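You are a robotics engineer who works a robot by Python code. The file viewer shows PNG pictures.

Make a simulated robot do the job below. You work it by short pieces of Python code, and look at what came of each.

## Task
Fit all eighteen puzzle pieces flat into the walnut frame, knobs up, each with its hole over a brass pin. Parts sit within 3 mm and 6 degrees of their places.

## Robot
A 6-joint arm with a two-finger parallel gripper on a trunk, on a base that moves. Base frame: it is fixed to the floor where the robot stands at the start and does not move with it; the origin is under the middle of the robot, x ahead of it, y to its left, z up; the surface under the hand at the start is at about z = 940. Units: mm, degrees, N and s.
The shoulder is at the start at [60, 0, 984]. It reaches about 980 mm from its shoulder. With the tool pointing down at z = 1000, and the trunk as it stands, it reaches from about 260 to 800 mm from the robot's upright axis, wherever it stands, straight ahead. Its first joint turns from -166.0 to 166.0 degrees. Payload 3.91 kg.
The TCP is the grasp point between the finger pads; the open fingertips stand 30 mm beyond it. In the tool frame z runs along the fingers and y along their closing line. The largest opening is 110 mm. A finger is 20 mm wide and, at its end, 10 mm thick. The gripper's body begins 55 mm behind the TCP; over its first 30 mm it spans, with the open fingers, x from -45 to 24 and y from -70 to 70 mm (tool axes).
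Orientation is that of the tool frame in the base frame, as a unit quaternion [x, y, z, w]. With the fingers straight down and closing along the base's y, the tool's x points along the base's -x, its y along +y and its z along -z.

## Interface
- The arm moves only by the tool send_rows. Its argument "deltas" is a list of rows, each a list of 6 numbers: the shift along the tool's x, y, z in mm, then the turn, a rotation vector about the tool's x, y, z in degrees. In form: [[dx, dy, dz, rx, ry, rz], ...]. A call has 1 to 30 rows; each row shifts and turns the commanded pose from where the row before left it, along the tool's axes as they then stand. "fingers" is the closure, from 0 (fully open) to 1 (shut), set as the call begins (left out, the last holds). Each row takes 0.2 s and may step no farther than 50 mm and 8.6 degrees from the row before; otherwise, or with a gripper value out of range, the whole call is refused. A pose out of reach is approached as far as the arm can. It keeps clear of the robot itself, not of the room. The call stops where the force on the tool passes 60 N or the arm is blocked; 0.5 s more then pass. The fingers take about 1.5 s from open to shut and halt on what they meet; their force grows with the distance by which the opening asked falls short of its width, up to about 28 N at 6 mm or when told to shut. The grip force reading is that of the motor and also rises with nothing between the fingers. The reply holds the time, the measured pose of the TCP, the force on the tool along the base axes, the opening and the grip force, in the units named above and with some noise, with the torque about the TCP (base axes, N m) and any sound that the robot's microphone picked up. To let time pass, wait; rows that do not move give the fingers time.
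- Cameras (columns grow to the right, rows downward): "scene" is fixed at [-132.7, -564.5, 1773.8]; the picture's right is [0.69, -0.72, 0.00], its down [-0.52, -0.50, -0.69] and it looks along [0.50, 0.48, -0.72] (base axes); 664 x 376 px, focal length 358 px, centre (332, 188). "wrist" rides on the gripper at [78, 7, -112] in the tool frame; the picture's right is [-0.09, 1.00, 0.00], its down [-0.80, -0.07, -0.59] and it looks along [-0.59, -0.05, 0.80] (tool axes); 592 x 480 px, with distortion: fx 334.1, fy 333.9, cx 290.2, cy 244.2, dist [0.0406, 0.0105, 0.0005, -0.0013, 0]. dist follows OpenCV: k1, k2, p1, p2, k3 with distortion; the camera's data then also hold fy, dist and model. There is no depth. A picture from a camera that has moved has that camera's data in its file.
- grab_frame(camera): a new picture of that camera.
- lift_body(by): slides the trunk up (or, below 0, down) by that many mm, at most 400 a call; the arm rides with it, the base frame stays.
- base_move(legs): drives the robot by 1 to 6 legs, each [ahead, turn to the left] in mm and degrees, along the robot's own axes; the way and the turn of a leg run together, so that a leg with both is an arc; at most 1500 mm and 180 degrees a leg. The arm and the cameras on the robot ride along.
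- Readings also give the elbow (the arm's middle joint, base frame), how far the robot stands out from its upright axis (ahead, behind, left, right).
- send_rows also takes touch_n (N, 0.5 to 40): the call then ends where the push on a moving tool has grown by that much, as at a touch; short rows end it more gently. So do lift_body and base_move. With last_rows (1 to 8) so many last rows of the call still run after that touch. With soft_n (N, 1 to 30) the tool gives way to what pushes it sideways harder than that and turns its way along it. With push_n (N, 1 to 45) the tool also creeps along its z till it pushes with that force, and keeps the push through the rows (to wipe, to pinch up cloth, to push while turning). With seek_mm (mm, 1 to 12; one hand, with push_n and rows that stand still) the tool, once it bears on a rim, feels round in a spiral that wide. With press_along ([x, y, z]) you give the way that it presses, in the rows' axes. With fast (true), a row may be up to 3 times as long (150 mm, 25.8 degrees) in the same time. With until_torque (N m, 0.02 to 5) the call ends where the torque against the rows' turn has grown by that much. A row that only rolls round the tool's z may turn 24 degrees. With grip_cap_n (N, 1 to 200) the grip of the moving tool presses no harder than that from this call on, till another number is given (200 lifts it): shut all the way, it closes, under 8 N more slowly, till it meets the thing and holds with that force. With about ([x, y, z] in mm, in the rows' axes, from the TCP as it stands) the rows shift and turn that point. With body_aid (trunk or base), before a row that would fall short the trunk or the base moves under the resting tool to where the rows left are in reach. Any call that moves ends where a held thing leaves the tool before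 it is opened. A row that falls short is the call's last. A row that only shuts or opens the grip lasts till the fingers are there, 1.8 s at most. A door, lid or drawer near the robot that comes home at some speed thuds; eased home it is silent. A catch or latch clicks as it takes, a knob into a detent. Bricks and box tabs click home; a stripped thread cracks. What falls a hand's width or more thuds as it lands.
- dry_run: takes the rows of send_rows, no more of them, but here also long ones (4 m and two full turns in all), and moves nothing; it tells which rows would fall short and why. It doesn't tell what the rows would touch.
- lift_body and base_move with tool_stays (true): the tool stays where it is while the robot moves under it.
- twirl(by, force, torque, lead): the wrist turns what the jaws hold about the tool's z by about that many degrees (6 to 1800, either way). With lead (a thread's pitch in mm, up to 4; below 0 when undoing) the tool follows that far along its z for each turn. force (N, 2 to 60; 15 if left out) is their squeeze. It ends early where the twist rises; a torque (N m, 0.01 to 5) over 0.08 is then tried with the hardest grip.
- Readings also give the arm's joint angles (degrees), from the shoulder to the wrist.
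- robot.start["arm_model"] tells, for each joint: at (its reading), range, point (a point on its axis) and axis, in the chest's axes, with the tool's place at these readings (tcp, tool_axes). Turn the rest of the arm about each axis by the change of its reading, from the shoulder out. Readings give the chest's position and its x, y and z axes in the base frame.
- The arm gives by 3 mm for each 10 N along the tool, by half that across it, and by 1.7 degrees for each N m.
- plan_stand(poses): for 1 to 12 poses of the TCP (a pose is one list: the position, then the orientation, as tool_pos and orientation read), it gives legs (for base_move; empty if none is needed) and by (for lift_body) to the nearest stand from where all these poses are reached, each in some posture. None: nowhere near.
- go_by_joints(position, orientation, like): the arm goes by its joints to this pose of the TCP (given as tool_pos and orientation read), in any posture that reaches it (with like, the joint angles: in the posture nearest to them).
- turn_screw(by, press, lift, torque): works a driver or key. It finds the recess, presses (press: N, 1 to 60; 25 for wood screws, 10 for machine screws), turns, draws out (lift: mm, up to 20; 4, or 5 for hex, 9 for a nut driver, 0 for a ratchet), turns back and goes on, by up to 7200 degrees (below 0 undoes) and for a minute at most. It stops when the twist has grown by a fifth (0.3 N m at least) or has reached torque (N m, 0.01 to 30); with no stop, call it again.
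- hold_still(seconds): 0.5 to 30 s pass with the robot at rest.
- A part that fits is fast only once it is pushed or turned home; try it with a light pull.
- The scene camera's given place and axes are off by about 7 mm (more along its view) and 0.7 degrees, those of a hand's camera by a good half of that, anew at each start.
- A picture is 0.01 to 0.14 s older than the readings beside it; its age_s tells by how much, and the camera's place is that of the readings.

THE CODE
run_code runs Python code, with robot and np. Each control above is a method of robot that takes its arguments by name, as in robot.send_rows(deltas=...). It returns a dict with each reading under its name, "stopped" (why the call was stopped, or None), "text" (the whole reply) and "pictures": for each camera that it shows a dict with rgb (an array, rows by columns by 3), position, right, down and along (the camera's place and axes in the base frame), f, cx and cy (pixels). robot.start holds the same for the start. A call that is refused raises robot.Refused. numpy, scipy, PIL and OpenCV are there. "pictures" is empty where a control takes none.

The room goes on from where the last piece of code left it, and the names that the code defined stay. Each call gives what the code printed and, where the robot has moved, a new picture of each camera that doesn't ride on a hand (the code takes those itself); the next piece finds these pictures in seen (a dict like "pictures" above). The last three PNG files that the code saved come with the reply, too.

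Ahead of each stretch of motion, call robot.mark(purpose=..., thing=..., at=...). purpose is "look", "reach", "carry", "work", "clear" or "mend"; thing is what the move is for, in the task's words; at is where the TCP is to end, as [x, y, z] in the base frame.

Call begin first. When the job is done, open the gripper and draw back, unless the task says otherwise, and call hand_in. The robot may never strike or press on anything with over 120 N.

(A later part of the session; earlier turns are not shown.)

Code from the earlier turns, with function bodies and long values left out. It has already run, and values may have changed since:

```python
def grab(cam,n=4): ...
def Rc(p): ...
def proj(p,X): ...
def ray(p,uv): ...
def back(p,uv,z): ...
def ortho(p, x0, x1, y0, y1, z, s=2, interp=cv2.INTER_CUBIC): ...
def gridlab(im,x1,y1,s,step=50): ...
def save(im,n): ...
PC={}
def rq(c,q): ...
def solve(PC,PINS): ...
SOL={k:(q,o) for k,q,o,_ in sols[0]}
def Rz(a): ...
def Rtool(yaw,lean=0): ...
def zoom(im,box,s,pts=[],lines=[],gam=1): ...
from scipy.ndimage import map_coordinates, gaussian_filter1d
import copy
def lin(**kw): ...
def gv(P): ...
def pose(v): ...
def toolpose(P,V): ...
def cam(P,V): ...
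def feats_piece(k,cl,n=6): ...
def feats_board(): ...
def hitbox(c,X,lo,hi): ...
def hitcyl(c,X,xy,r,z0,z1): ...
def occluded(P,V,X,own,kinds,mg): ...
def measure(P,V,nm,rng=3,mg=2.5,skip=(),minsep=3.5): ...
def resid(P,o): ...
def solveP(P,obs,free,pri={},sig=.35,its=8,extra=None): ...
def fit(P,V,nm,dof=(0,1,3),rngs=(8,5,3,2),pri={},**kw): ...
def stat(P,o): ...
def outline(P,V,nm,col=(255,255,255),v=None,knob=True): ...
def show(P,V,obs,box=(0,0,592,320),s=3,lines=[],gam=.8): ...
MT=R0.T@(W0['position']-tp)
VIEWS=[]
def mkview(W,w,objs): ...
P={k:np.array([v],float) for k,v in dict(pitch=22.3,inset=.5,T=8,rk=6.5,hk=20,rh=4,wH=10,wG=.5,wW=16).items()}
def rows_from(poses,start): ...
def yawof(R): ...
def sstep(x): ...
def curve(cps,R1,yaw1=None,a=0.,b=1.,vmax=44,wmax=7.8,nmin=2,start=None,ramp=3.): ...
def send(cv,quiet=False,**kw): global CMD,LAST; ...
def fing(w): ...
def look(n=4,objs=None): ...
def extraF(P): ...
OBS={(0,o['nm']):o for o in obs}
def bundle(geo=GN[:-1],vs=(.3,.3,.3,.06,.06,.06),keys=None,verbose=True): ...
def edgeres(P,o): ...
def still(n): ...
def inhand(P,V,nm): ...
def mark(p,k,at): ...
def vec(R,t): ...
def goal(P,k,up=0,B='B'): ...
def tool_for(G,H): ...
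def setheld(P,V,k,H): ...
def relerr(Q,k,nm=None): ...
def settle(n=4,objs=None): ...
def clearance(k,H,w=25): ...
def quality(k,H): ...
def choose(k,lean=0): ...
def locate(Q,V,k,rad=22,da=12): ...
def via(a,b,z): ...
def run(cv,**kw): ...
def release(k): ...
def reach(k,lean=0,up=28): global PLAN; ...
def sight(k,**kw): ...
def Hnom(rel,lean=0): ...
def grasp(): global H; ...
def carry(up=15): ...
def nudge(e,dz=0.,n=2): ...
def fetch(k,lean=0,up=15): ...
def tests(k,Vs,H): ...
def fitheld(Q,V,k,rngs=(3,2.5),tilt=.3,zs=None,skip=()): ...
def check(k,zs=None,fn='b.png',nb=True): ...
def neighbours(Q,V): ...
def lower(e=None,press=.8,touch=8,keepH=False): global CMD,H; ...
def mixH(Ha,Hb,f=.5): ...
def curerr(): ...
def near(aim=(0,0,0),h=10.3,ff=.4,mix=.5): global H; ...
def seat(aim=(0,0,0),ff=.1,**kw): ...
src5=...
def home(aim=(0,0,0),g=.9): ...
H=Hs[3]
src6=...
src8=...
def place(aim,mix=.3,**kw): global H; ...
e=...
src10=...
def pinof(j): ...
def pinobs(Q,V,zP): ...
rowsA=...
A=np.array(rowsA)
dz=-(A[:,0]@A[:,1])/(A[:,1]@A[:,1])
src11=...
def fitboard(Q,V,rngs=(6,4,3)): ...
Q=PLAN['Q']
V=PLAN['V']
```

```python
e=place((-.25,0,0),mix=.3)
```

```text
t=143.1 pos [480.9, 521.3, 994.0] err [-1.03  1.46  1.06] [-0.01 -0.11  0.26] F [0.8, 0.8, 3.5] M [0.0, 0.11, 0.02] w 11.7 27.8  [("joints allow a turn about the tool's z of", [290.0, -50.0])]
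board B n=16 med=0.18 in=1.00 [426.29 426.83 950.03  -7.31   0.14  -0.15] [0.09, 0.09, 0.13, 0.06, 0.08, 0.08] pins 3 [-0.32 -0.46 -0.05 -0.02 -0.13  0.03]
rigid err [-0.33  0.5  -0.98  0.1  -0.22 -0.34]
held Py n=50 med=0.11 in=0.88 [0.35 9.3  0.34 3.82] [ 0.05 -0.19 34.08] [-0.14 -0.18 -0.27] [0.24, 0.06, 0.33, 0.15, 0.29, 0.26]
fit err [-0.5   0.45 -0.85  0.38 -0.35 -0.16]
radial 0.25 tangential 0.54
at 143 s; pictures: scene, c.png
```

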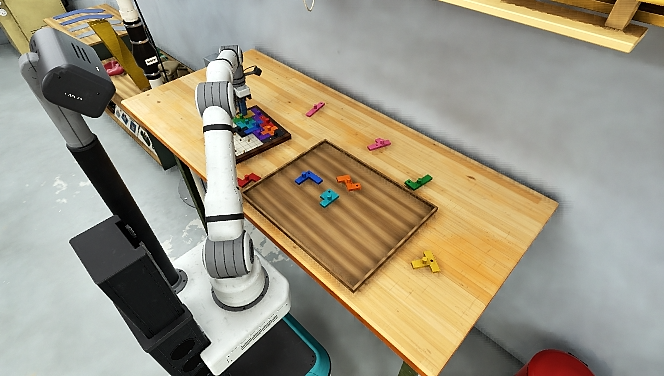

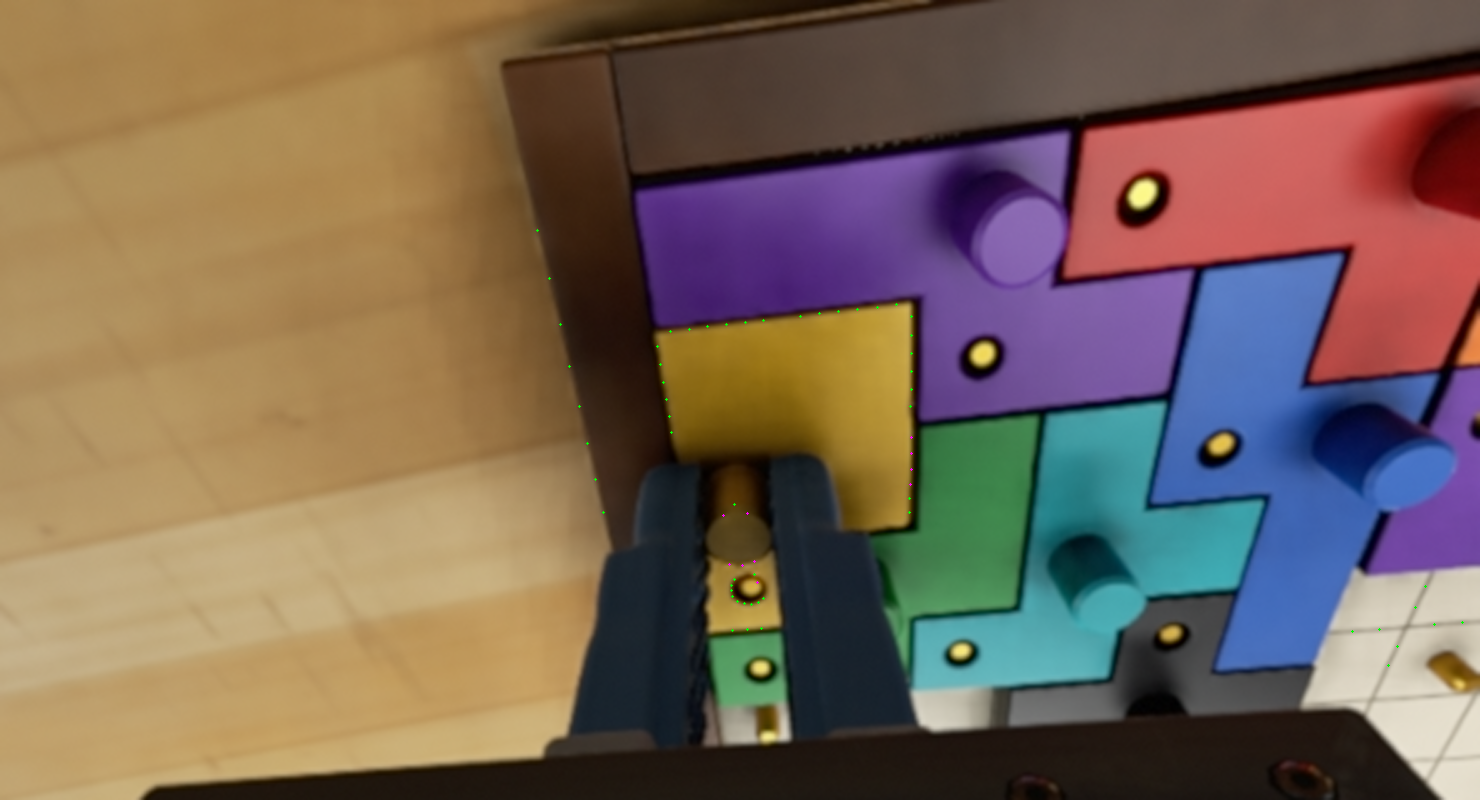

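```python
P['B'][:4]=[427.6,426.3,950.4,-7.32]
release('Py'); e=fetch('Ty',up=13.5)
```

```text
t=143.9 pos [480.8, 521.2, 993.8] err [-1.13  1.36  0.86] [-0.12 -0.11  0.26] F [0.2, 0.2, 3.2] M [-0.08, -0.01, -0.02] w 23.8 0.0  [('mean force', [0.0, 0.1, 2.62]), ("joints allow a turn about the tool's z of", [290.0, -50.0])]
Ty yaw pick/place, clearance, quality [ 70.   -81.32  20.64   0.25]
t=149.4 pos [415.6, -371.0, 1011.3] err [1.51 1.8  2.8 ] [ 0.07 -0.09  0.21] F [-0.7, 0.3, 0.3] M [0.0, -0.02, -0.01] w 23.8 0.1  [("joints allow a turn about the tool's z of", [290.0, -50.0])]
seen Ty n=102 med=0.16 in=0.89 [ 0.46  9.31 -0.05  3.69] [ 411.75 -369.54  945.91  -33.71] shift [-2.55  2.7   1.4   2.29] [0.1, 0.15, 0.37, 0.1, 0.01, 0.01]
t=150.7 pos [413.0, -369.6, 983.7] err [1.46 0.51 1.79] [ 0.07 -0.09  0.21] F [0.5, 0.0, 0.7] M [-0.02, 0.0, 0.0] w 23.8 0.0  [("joints allow a turn about the tool's z of", [290.0, -50.0])]
t=151.5 pos [413.0, -369.7, 983.6] err [1.46 0.41 1.69] [ 0.07 -0.09  0.21] F [0.0, 0.3, 0.3] M [0.01, -0.02, 0.05] w 11.9 27.5  [('mean force', [-0.06, -0.29, 0.26]), ("joints allow a turn about the tool's z of", [290.0, -50.0])]
held Ty n=69 med=0.19 in=0.88 [ 0.38  9.32 -0.08  3.78] [-0.18 -0.23 36.33] moved [ 0.09 -0.4  -0.33 -0.13  0.01  0.01] [0.1, 0.15, 0.33, 0.1, 0.12, 0.12]
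t=157.1 pos [400.1, 397.3, 1010.1] err [-1.64  0.77  0.57] [ 0.01 -0.16  0.15] F [0.0, 0.6, -0.7] M [-0.02, 0.0, -0.01] w 11.9 27.6  [('mean force', [-0.14, 0.18, -0.96]), ("joints allow a turn about the tool's z of", [40.0, -300.0])]
board B n=121 med=0.10 in=0.99 [427.07 425.14 951.12  -7.29   0.01  -0.1 ] [0.04, 0.05, 0.09, 0.03, 0.07, 0.05] pins 3 [-0.18  0.03 -0.09 -0.27  0.1   0.32]
rigid err [ 0.55  1.33 12.83  0.11  0.22 -0.09]
held Ty n=69 med=0.14 in=0.93 [0.49 9.4  0.3  3.87] [-0.16 -0.25 36.22] [ 0.02 -0.   -0.36] [0.04, 0.15, 0.24, 0.11, 0.29, 0.25]
fit err [ 0.53  1.34 12.93  0.47  0.21 -0.07]
    Fc n=43 med=0.13 in=1.00 [-0.22  0.04 -0.07] [0.04, 0.03, 0.08]
    X n=69 med=0.22 in=1.00 [-0.68 -0.38  0.81] [0.05, 0.05, 0.1]
    Fk n=50 med=0.29 in=0.70 [ 0.96 -0.37 -0.48] [0.04, 0.05, 0.09]
    U n=44 med=0.38 in=0.68 [ 0.61 -0.73  0.71] [0.06, 0.07, 0.17]
    Nb n=80 med=0.19 in=0.97 [-0.41  0.28 -0.34] [0.05, 0.03, 0.06]
    Yr n=61 med=0.14 in=0.97 [-0.82  0.11 -0.73] [0.04, 0.05, 0.08]
    Np n=27 med=0.06 in=1.00 [-0.02  0.6   0.5 ] [0.07, 0.1, 0.22]
at 157 s; pictures: scene, a.png, b.png
```

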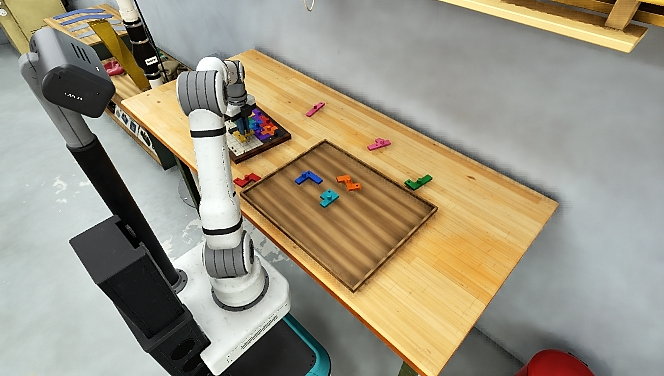

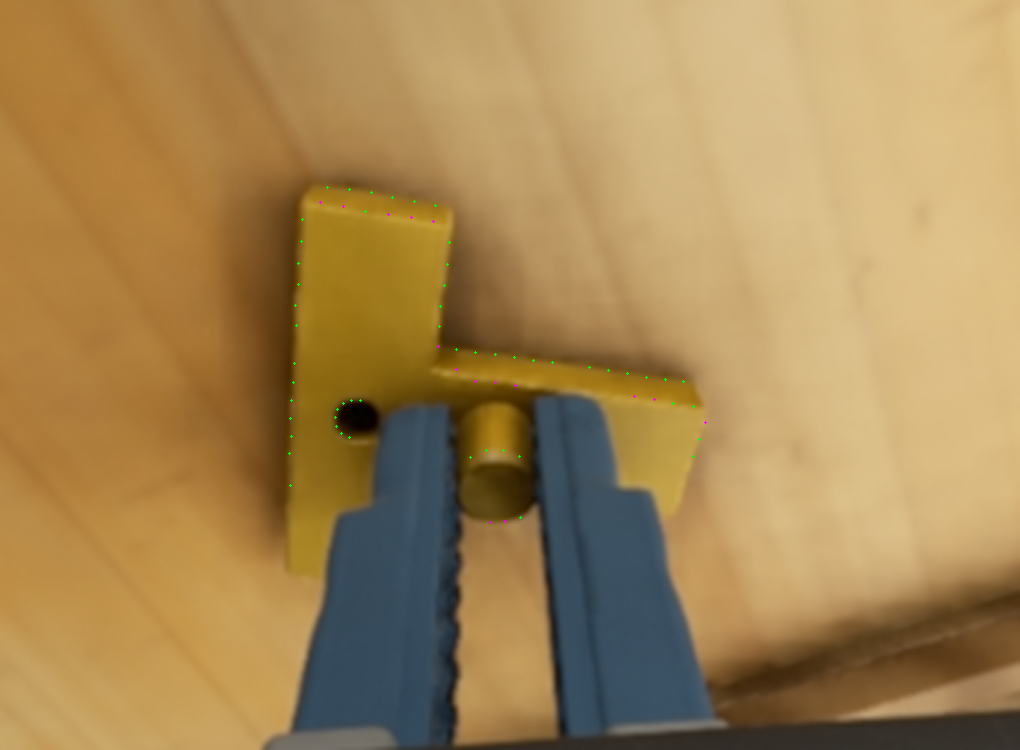

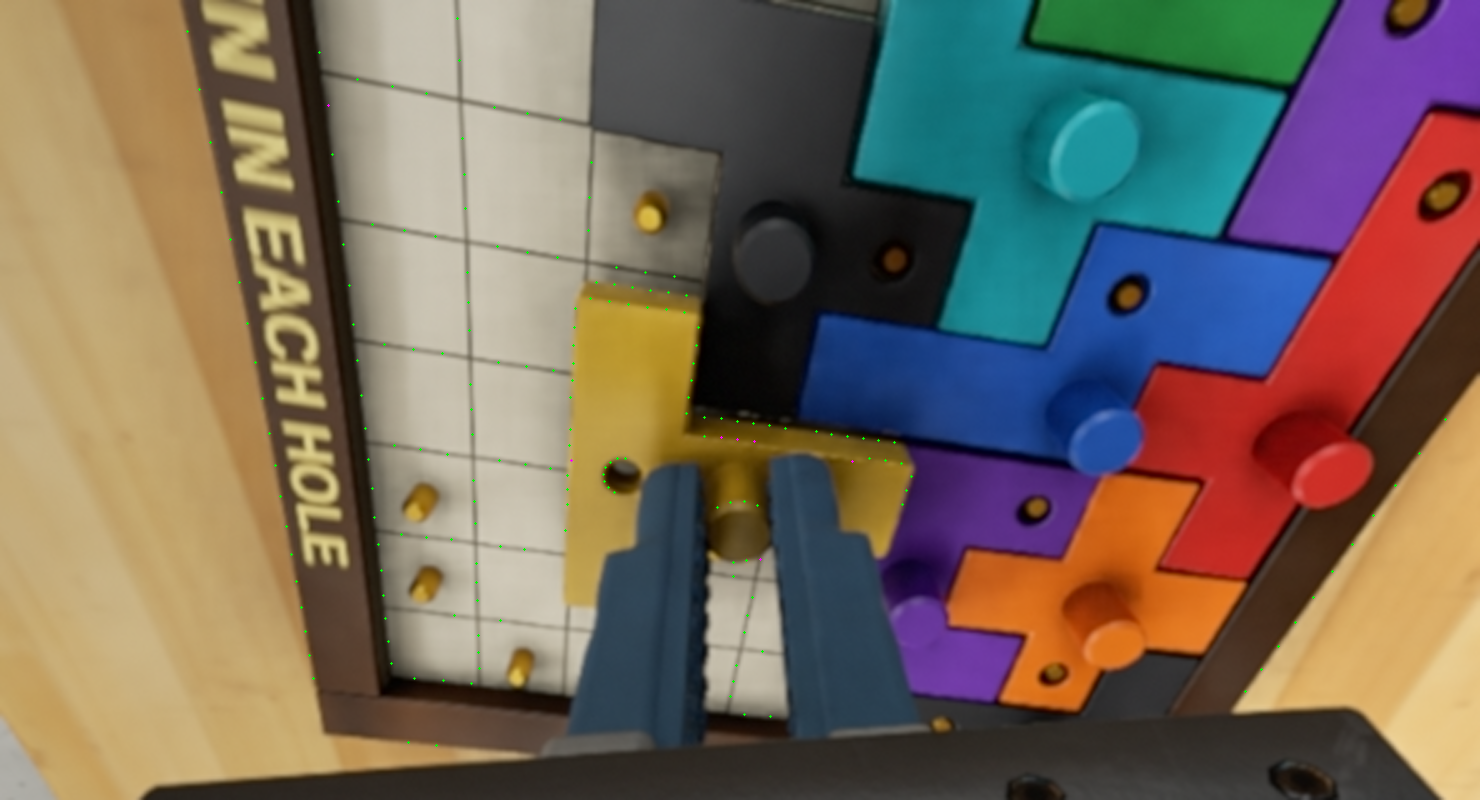

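```python
src6=src6.replace("[-.6,0,33.]","[-.6,0,33.7]"); exec(src6); exec(src8); exec(src11)
e=place((-.35,-.3,0),mix=.5)
```

```text
t=158.8 pos [399.5, 396.3, 996.7] err [-1.25  1.17  1.35] [ 0.09 -0.24  0.37] F [2.6, 1.0, 3.2] M [-0.05, 0.01, -0.04] w 11.8 27.7  [("joints allow a turn about the tool's z of", [40.0, -300.0])]
board B n=108 med=0.08 in=0.98 [427.16 424.63 949.89  -7.32   0.03  -0.06] [0.04, 0.05, 0.08, 0.03, 0.07, 0.05] pins 3 [-0.27 -0.01 -0.18 -0.3   0.05  0.31]
rigid err [-0.44  0.36 -0.07  0.26  0.3  -0.12]
held Ty n=52 med=0.19 in=1.00 [0.57 9.3  0.27 3.79] [-0.07 -0.31 35.96] [ 0.08 -0.04  0.05] [0.05, 0.18, 0.25, 0.14, 0.29, 0.25]
fit err [-0.53  0.44  0.24  0.2   0.24 -0.05]
radial 0.06 tangential 0.56
at 159 s; pictures: scene, c.png
```

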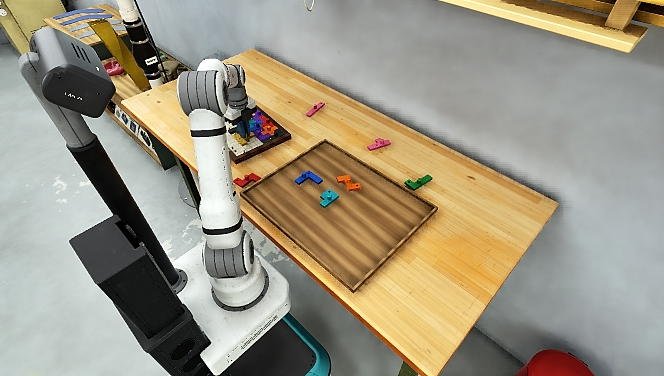

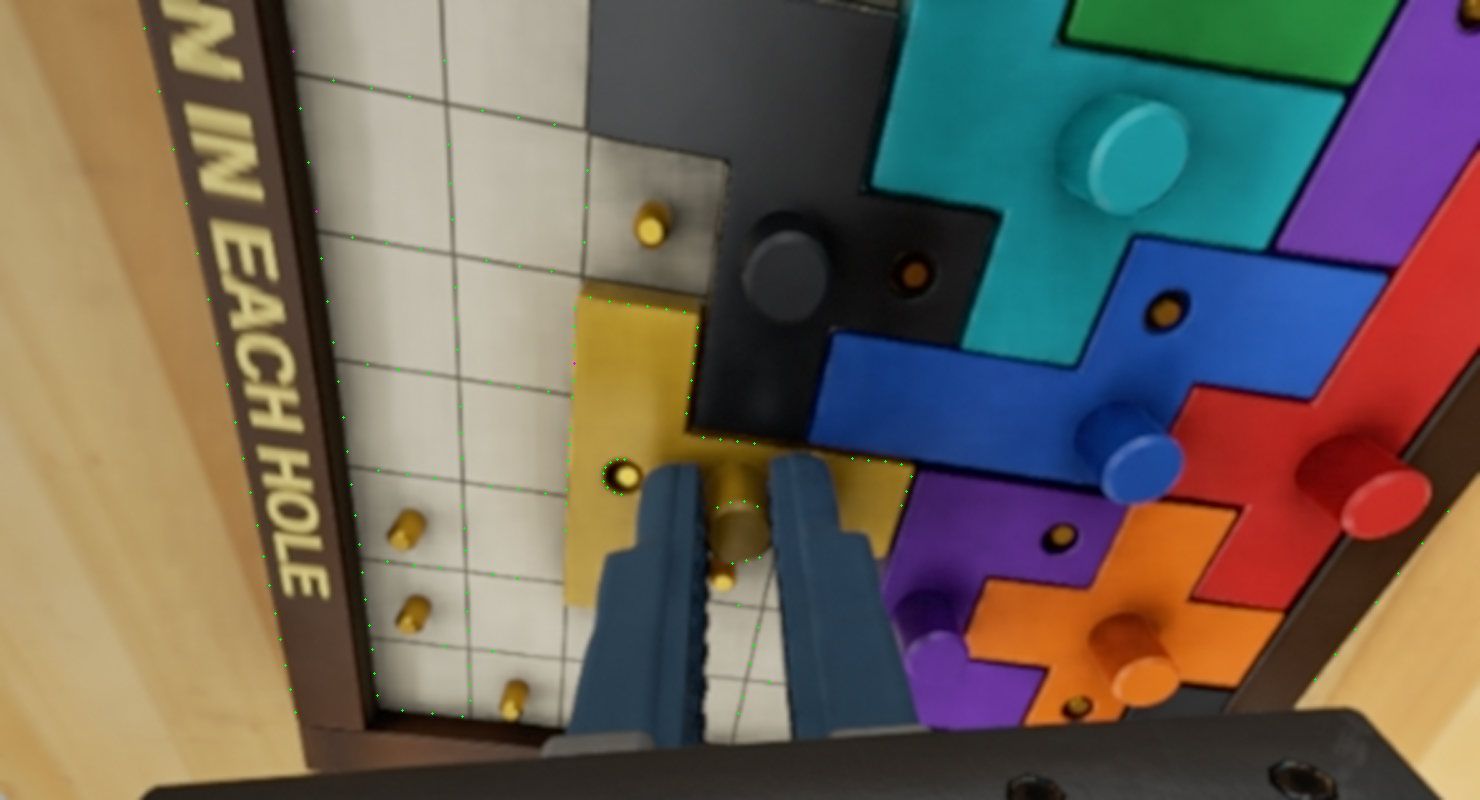

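```python
release('Ty'); e=fetch('Pc',up=13.5)
```

```text
t=160.0 pos [399.6, 396.5, 996.3] err [-1.15  1.37  0.95] [-0.08 -0.09  0.44] F [0.2, -0.2, 0.5] M [-0.01, -0.01, 0.0] w 24.0 0.1  [('mean force', [-0.14, 0.18, 0.26]), ("joints allow a turn about the tool's z of", [40.0, -300.0])]
Pc yaw pick/place, clearance, quality [-80.     2.74   9.65   0.18]
t=163.5 pos [399.1, -35.6, 1016.8] err [ 1.35 -0.54  1.53] [-0.07 -0.09  0.23] F [-1.4, 0.7, 0.2] M [0.01, 0.01, 0.03] w 24.0 0.0  [("joints allow a turn about the tool's z of", [90.0, -240.0])]
seen Pc n=98 med=0.11 in=0.92 [0.4  9.42 0.19 3.73] [394.77 -37.48 951.9   -0.11] shift [-3.09 -1.83  1.33 -0.04] [0.06, 0.2, 0.48, 0.1, 0.01, 0.01]
t=164.8 pos [394.9, -36.8, 988.6] err [0.24 0.09 0.  ] [-0.07 -0.09  0.23] F [-0.2, -0.2, -0.1] M [0.03, 0.0, 0.0] w 24.0 0.1  [("joints allow a turn about the tool's z of", [100.0, -240.0])]
t=165.6 pos [395.0, -36.8, 988.4] err [ 0.34  0.09 -0.2 ] [-0.07 -0.09  0.23] F [0.2, 0.1, -0.7] M [0.02, -0.01, -0.01] w 11.8 27.5  [('mean force', [-0.19, 0.08, 0.41]), ("joints allow a turn about the tool's z of", [100.0, -240.0])]
held Pc n=83 med=0.10 in=1.00 [0.37 9.29 0.16 3.74] [-1.03 -0.35 36.44] moved [-0.21 -0.52  0.26 -0.82 -0.01  0.03] [0.06, 0.18, 0.37, 0.09, 0.12, 0.12]
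t=169.6 pos [417.5, 351.9, 1008.9] err [ 0.78  1.82 -0.74] [ 0.11  0.12 -0.01] F [-1.2, 0.6, -0.6] M [0.0, -0.04, 0.03] w 11.7 27.6  [('mean force', [0.22, 0.16, -0.45]), ("joints allow a turn about the tool's z of", [130.0, -210.0])]
board B n=81 med=0.10 in=0.94 [427.71 425.78 952.15  -7.29   0.03   0.06] [0.03, 0.04, 0.1, 0.03, 0.06, 0.08] pins 2 [-0.38 -0.29  0.44 -2.46]
rigid err [-0.37  0.45 11.77  0.04 -0.22  0.19]
held Pc n=83 med=0.15 in=0.99 [0.27 9.15 0.34 3.74] [-0.94 -0.27 36.25] [ 0.08 -0.03  0.01] [0.14, 0.04, 0.27, 0.12, 0.25, 0.27]
fit err [-0.48  0.51 11.96  0.03 -0.3   0.14]
    Fc n=72 med=0.16 in=1.00 [-0.19  0.58  0.  ] [0.04, 0.04, 0.09]
    Fk n=71 med=0.36 in=0.68 [ 0.91  0.2  -0.61] [0.05, 0.04, 0.09]
    U n=14 med=0.35 in=1.00 [-0.03  0.21  2.67] [0.16, 0.1, 0.26]
    Nb n=57 med=0.21 in=0.95 [-0.55  0.55 -0.9 ] [0.07, 0.07, 0.12]
    W n=24 med=0.08 in=0.71 [-1.38 -0.85 -0.09] [0.12, 0.08, 0.21]
    Ty n=64 med=0.09 in=0.98 [-0.34  0.79  0.27] [0.03, 0.05, 0.07]
at 170 s; pictures: scene, a.png, b.png
```

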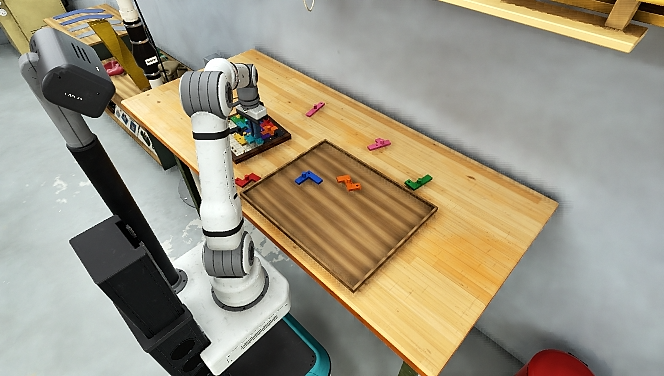

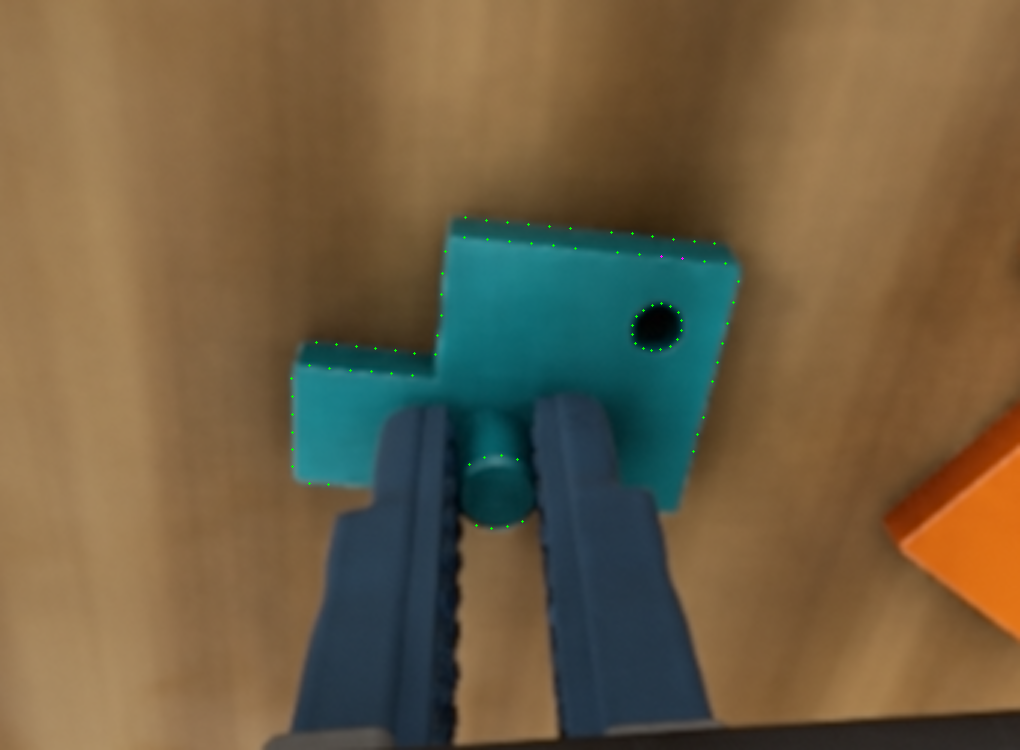

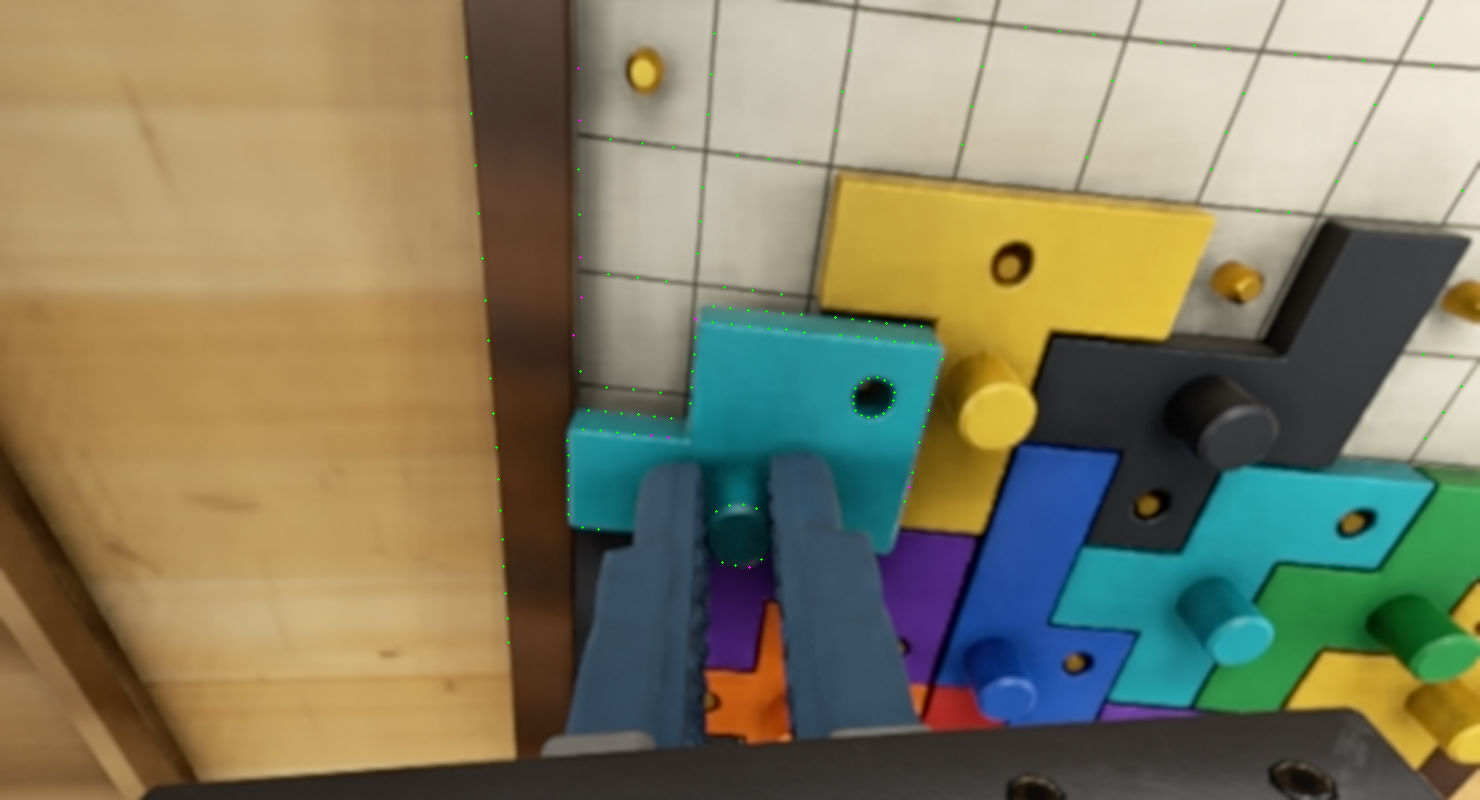

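```python
src10=src10.replace("        i_,j_=pinof(j);","        if j in('Ty','Py','X','Zo'): continue\n        i_,j_=pinof(j);"); exec(src10)
PLAN['ob']=fitboard(PLAN['Q'],PLAN['V']); print(relerr(PLAN['Q'],'Pc'))
e=place((-.25,.1,0),mix=.5)
```

```text
board B n=81 med=0.07 in=0.95 [427.67 425.81 952.17  -7.29   0.02  -0.02] [0.03, 0.04, 0.1, 0.03, 0.06, 0.08] pins 1 [-0.29 -0.37]
[-0.41  0.49 11.95  0.03 -0.29  0.23]
t=171.4 pos [416.6, 351.6, 997.3] err [-0.29  1.79  0.81] [-0.12  0.11 -0.09] F [1.9, -2.2, 0.3] M [-0.02, -0.07, -0.05] w 11.7 27.4  [("joints allow a turn about the tool's z of", [130.0, -210.0])]
board B n=67 med=0.07 in=0.88 [427.93 425.85 950.67  -7.28   0.01  -0.11] [0.03, 0.05, 0.12, 0.03, 0.08, 0.09] pins 1 [-0.4  -0.67]
rigid err [-0.28  0.11  0.21 -0.07 -0.32  0.13]
held Pc n=59 med=0.10 in=0.98 [0.29 9.3  0.39 3.75] [-0.96 -0.23 36.33] [-0.03 -0.08  0.06] [0.15, 0.05, 0.29, 0.16, 0.26, 0.28]
fit err [-0.31  0.17  0.22 -0.13 -0.27  0.06]
radial -0.09 tangential 0.28
at 171 s; pictures: scene, c.png
```

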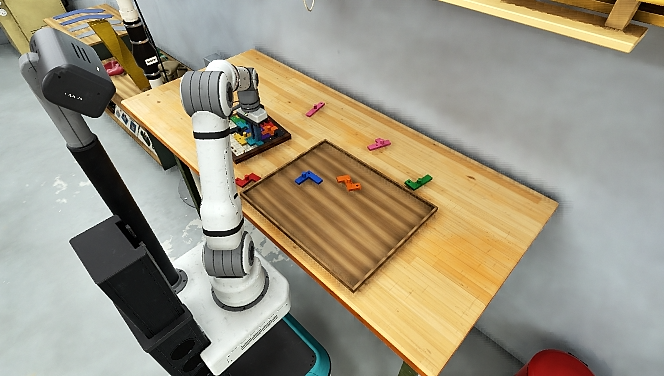

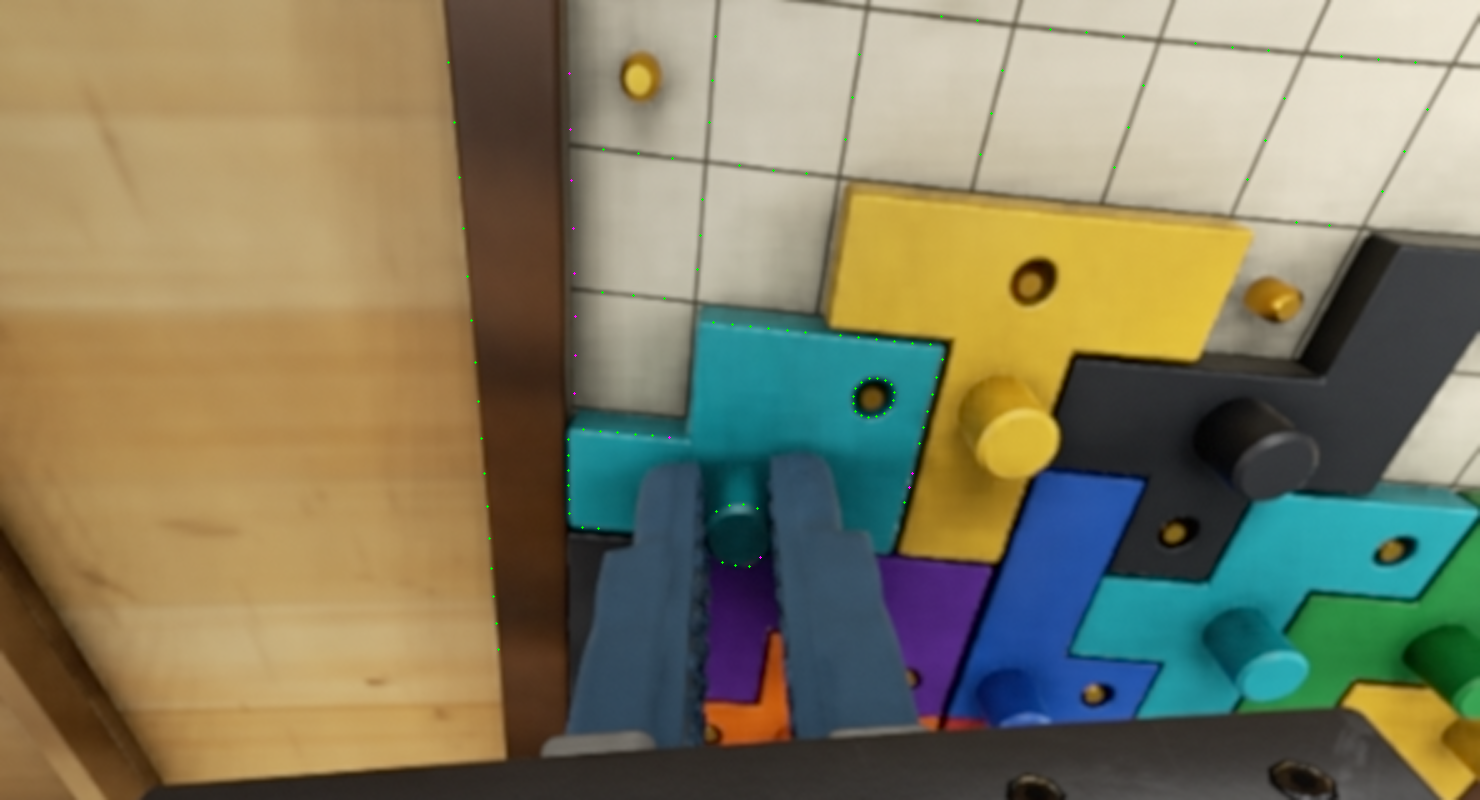

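```python
e=home(aim=(.25,-.35,0))
if abs(e[2])<1.2:
    release('Pc'); P['Yp'][1]+=4; e=fetch('Yp',up=13.5)
```

```text
t=171.9 pos [416.5, 351.2, 997.2] err [-0.8   1.86  1.52] [-0.    0.11 -0.13] F [2.4, 1.4, 0.4] M [0.02, -0.1, -0.08] w 11.7 27.8  [("joints allow a turn about the tool's z of", [130.0, -210.0])]
[-44.5, 18.0, 0.0, 101.8, 0.0, 60.2, 40.8]
board B n=67 med=0.07 in=0.94 [428.37 425.43 950.38  -7.29   0.01  -0.08] [0.03, 0.05, 0.12, 0.03, 0.08, 0.09] pins 1 [-0.25 -0.54]
rigid err [-0.3   0.11 -0.31 -0.08 -0.24  0.1 ]
held Pc n=59 med=0.14 in=1.00 [0.3  9.3  0.39 3.75] [-0.99 -0.24 36.36] [-0.02 -0.12  0.08] [0.15, 0.05, 0.29, 0.17, 0.26, 0.28]
fit err [-0.31  0.17 -0.32 -0.17 -0.19 -0.01]
t=172.7 pos [415.5, 351.0, 995.0] err [-1.8   1.66 -0.68] [0.  0.  0.1] F [-0.6, -1.0, -0.6] M [-0.03, -0.02, -0.02] w 24.0 0.0  [('mean force', [0.82, 0.11, 0.47]), ("joints allow a turn about the tool's z of", [130.0, -210.0])]
Yp yaw pick/place, clearance, quality [ 0.   14.68 33.22  0.24]
t=176.2 pos [725.2, 17.2, 1010.9] err [2.2  0.82 1.7 ] [0. 0. 0.] F [-0.6, -1.0, -1.0] M [0.0, -0.01, -0.01] w 24.0 0.1  [("joints allow a turn about the tool's z of", [170.0, -170.0])]
seen Yp n=99 med=0.24 in=0.76 [0.36 8.82 0.09 3.73] [726.96  20.64 945.58 -21.38] shift [3.36 4.25 1.08 0.62] [0.3, 0.07, 0.62, 0.1, 0.01, 0.01]
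NOT SEEN WELL
at 176 s; pictures: scene, b.png, a.png
```

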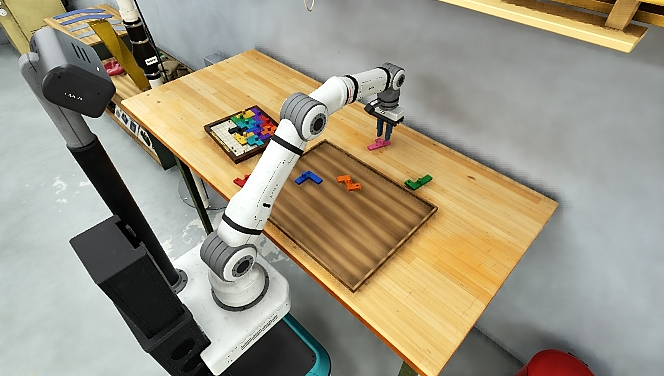

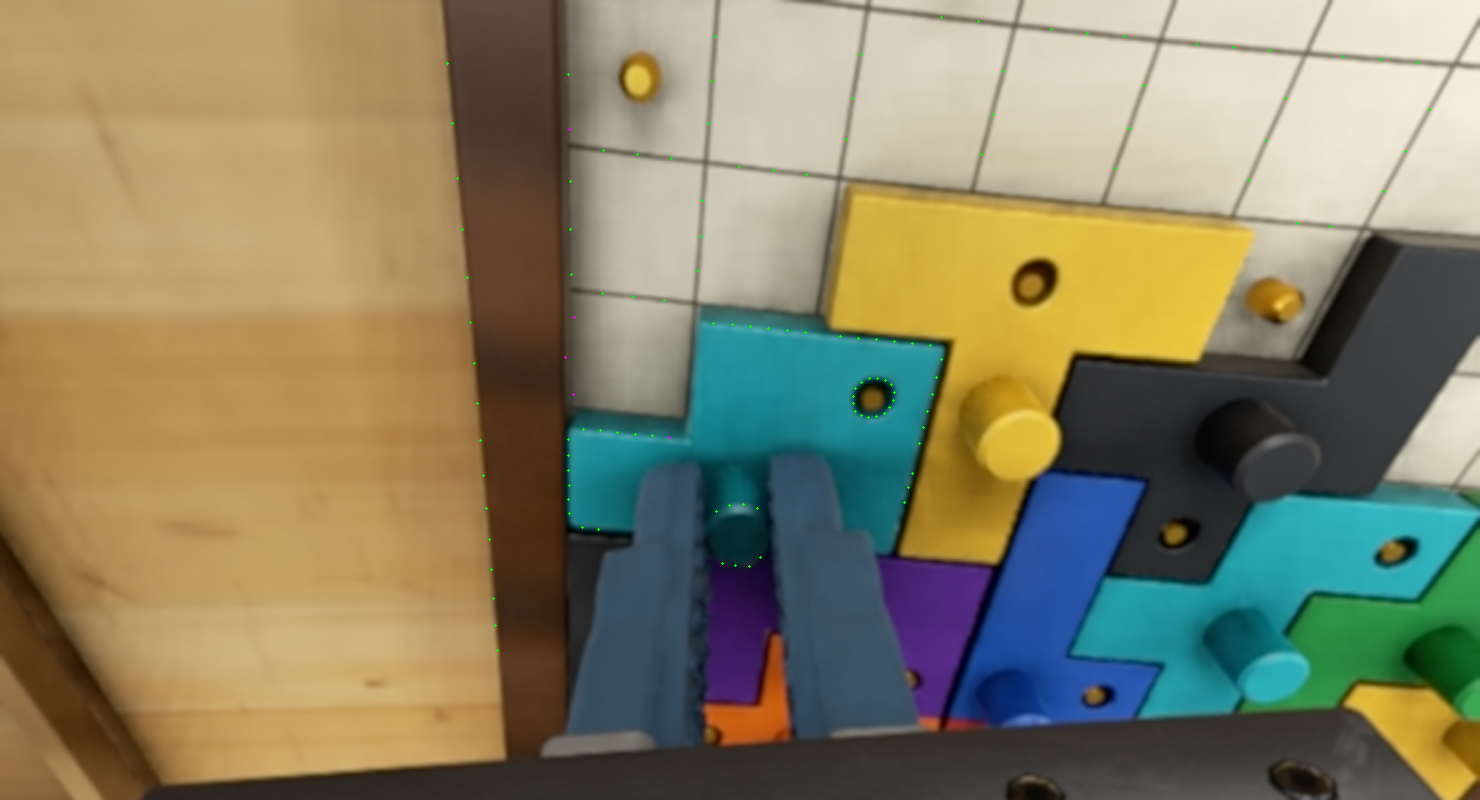

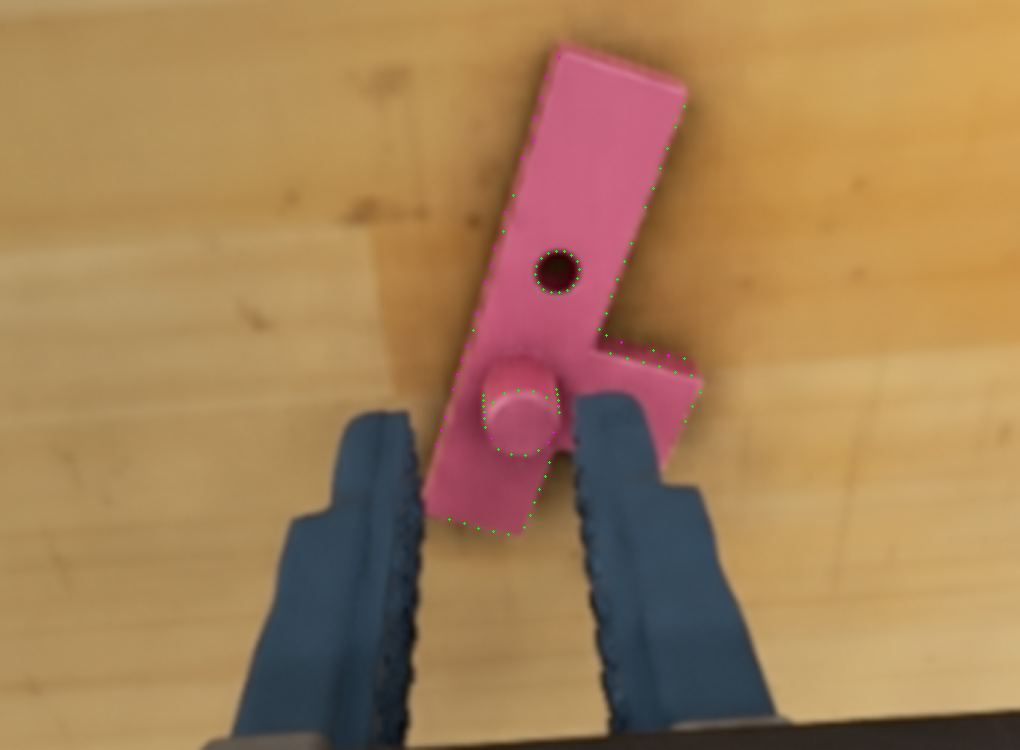

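```python
src5=src5.replace("(np.abs(r)<.7).mean()>.72","(np.abs(r)<1.).mean()>.7"); exec(src5); exec(src6); exec(src8); exec(src11)
if grasp(): e=carry(13.5)
```

```text
t=177.5 pos [727.4, 21.6, 982.1] err [ 1.04  0.96 -0.18] [-0.  0. -0.] F [0.4, -0.6, 0.4] M [0.01, 0.01, 0.02] w 24.0 0.1  [("joints allow a turn about the tool's z of", [170.0, -170.0])]
t=178.2 pos [726.6, 21.9, 983.4] err [0.24 1.26 1.12] [0.11 0.   0.  ] F [0.2, 0.1, 0.5] M [0.02, -0.02, 0.03] w 12.0 27.8  [('mean force', [0.14, 0.03, 0.3]), ("joints allow a turn about the tool's z of", [170.0, -170.0])]
held Yp n=67 med=0.26 in=0.88 [ 0.42  9.12 -0.28  3.68] [-0.52 -0.3  33.82] moved [-0.08 -0.35  2.88 -0.07 -0.    0.  ] [0.29, 0.06, 0.62, 0.1, 0.12, 0.12]
t=182.3 pos [370.4, 333.5, 1006.2] err [-0.28 -0.22 -0.82] [0.11 0.01 0.13] F [0.2, 0.2, -0.2] M [-0.02, 0.01, 0.01] w 12.0 28.1  [('mean force', [0.01, -0.03, -0.93]), ("joints allow a turn about the tool's z of", [140.0, -200.0])]
board B n=93 med=0.06 in=1.00 [427.74 426.52 951.87  -7.31   0.02   0.04] [0.05, 0.09, 0.15, 0.04, 0.07, 0.08] pins 0 
rigid err [-0.26 -0.14 12.02  0.09  0.21  0.18]
held Yp n=74 med=0.45 in=0.55 [0.45 9.79 0.34 3.74] [-1.42 -0.22 34.6 ] [ 0.07  0.16 -0.24] [0.1, 0.06, 0.27, 0.1, 0.28, 0.26]
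fit err [ 0.55  0.26 11.23  0.33  0.08  0.31]
    Fk n=35 med=0.32 in=0.74 [-0.49  0.17 -1.83] [0.08, 0.11, 0.24]
    Ty n=49 med=0.26 in=0.94 [-0.27  0.98 -0.08] [0.05, 0.09, 0.13]
at 182 s; pictures: scene, a.png, b.png
```

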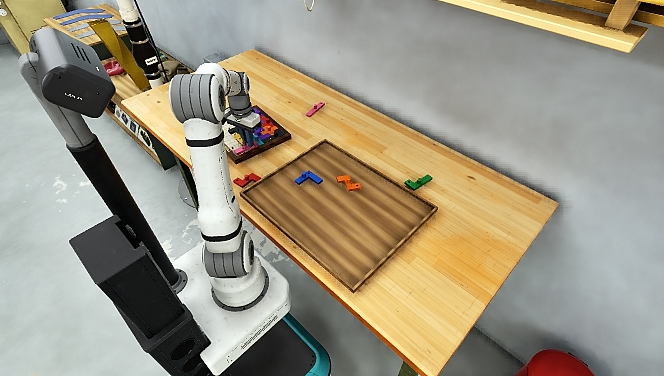

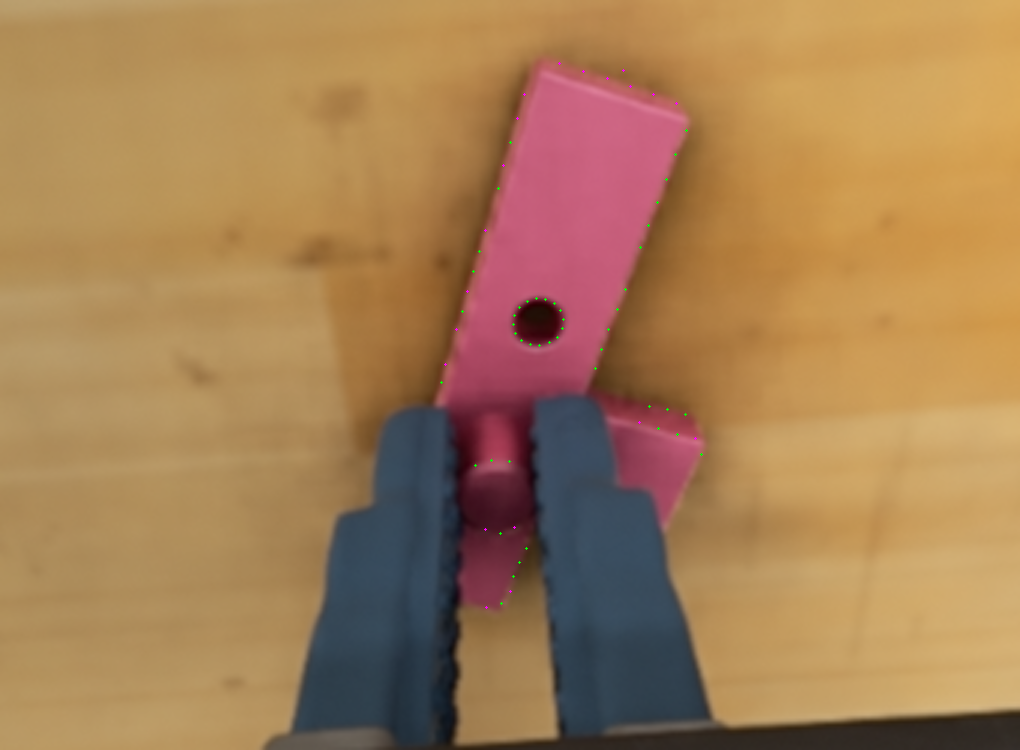

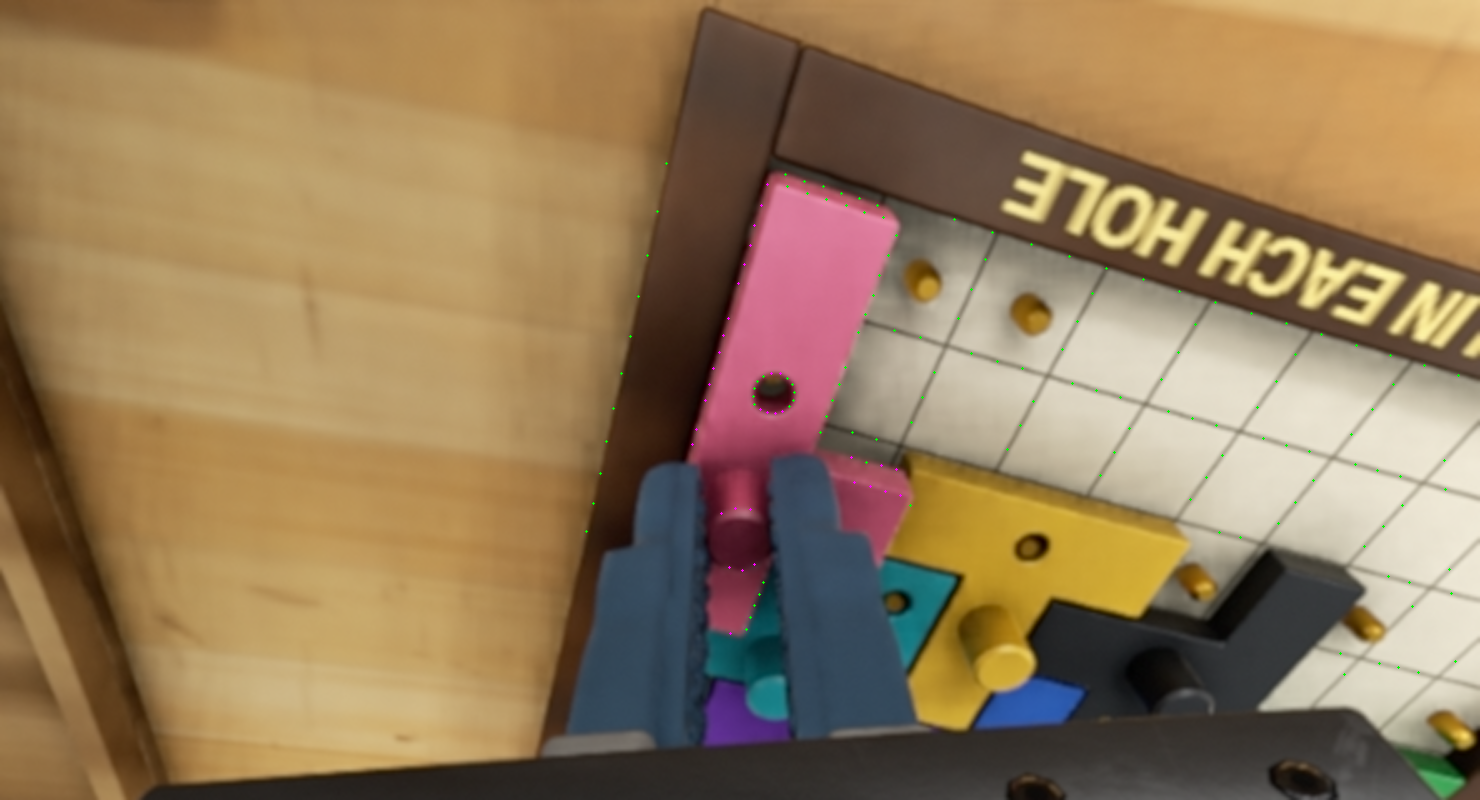

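```python
def slide(H,z):
    c=MT+P['mount'][:3]; return H[0],c+(H[1]-c)*(z-c[2])/(H[1][2]-c[2])
def retest(z0):
    k=PLAN['k']; Hs=[]
    for V_ in (PLAN['Vg'],PLAN['V']):
        for skip in[(),('crease',),('crease','thin'),('bot','thin')]:
            Q=copy.deepcopy(PLAN['Q']); setheld(Q,V_,k,slide(H,z0)); st=fitheld(Q,V_,k,zs=1.5,tilt=.1,skip=skip,rngs=(3,2.5,2.5))[1:]; Hs.append(inhand(Q,V_,k))
            Q=copy.deepcopy(PLAN['Q']); setheld(Q,PLAN['V'],k,Hs[-1]); print(len(Hs)-1,skip,st[0][2],st[1],Hs[-1][1],relerr(Q,k)[:4])
    return Hs
Hs=retest(35.5)
Q=copy.deepcopy(PLAN['Q']); setheld(Q,PLAN['V'],'Yp',Hs[5]); o=measure(Q,PLAN['V'],'Yp',2.5)
save(show(Q,PLAN['V'],[o],(240,55,400,265),6),'a.png')
```

```text
0 () 0.35 Yp n=73 med=0.20 in=0.78 [0.26 8.93 0.26 3.77] [-2.08 -0.24 37.06] [1.16 0.5  8.77 0.11]
1 ('crease',) 0.42 Yp n=63 med=0.28 in=0.76 [0.29 9.01 0.39 3.77] [-2.03 -0.24 36.9 ] [1.11 0.48 8.93 0.08]
2 ('crease', 'thin') 0.42 Yp n=63 med=0.28 in=0.76 [0.29 9.01 0.39 3.77] [-2.03 -0.24 36.9 ] [1.11 0.48 8.93 0.08]
3 ('bot', 'thin') 0.52 Yp n=50 med=0.13 in=0.98 [0.24 9.3  0.55 3.74] [-1.77 -0.22 36.7 ] [0.87 0.4  9.13 0.12]
4 () 0.37 Yp n=74 med=0.20 in=0.73 [0.22 9.21 0.37 3.76] [-1.89 -0.23 36.26] [0.99 0.44 9.57 0.25]
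5 ('crease',) 0.37 Yp n=64 med=0.21 in=0.75 [0.2  9.14 0.39 3.77] [-1.93 -0.23 36.38] [1.02 0.45 9.45 0.25]
6 ('crease', 'thin') 0.37 Yp n=64 med=0.21 in=0.75 [0.2  9.14 0.39 3.77] [-1.93 -0.23 36.38] [1.02 0.45 9.45 0.25]
7 ('bot', 'thin') 0.62 Yp n=50 med=0.13 in=0.88 [0.3  9.3  0.83 3.74] [-1.19 -0.2  35.06] [ 0.33  0.2  10.77  0.23]
at 182 s; pictures: a.png
```

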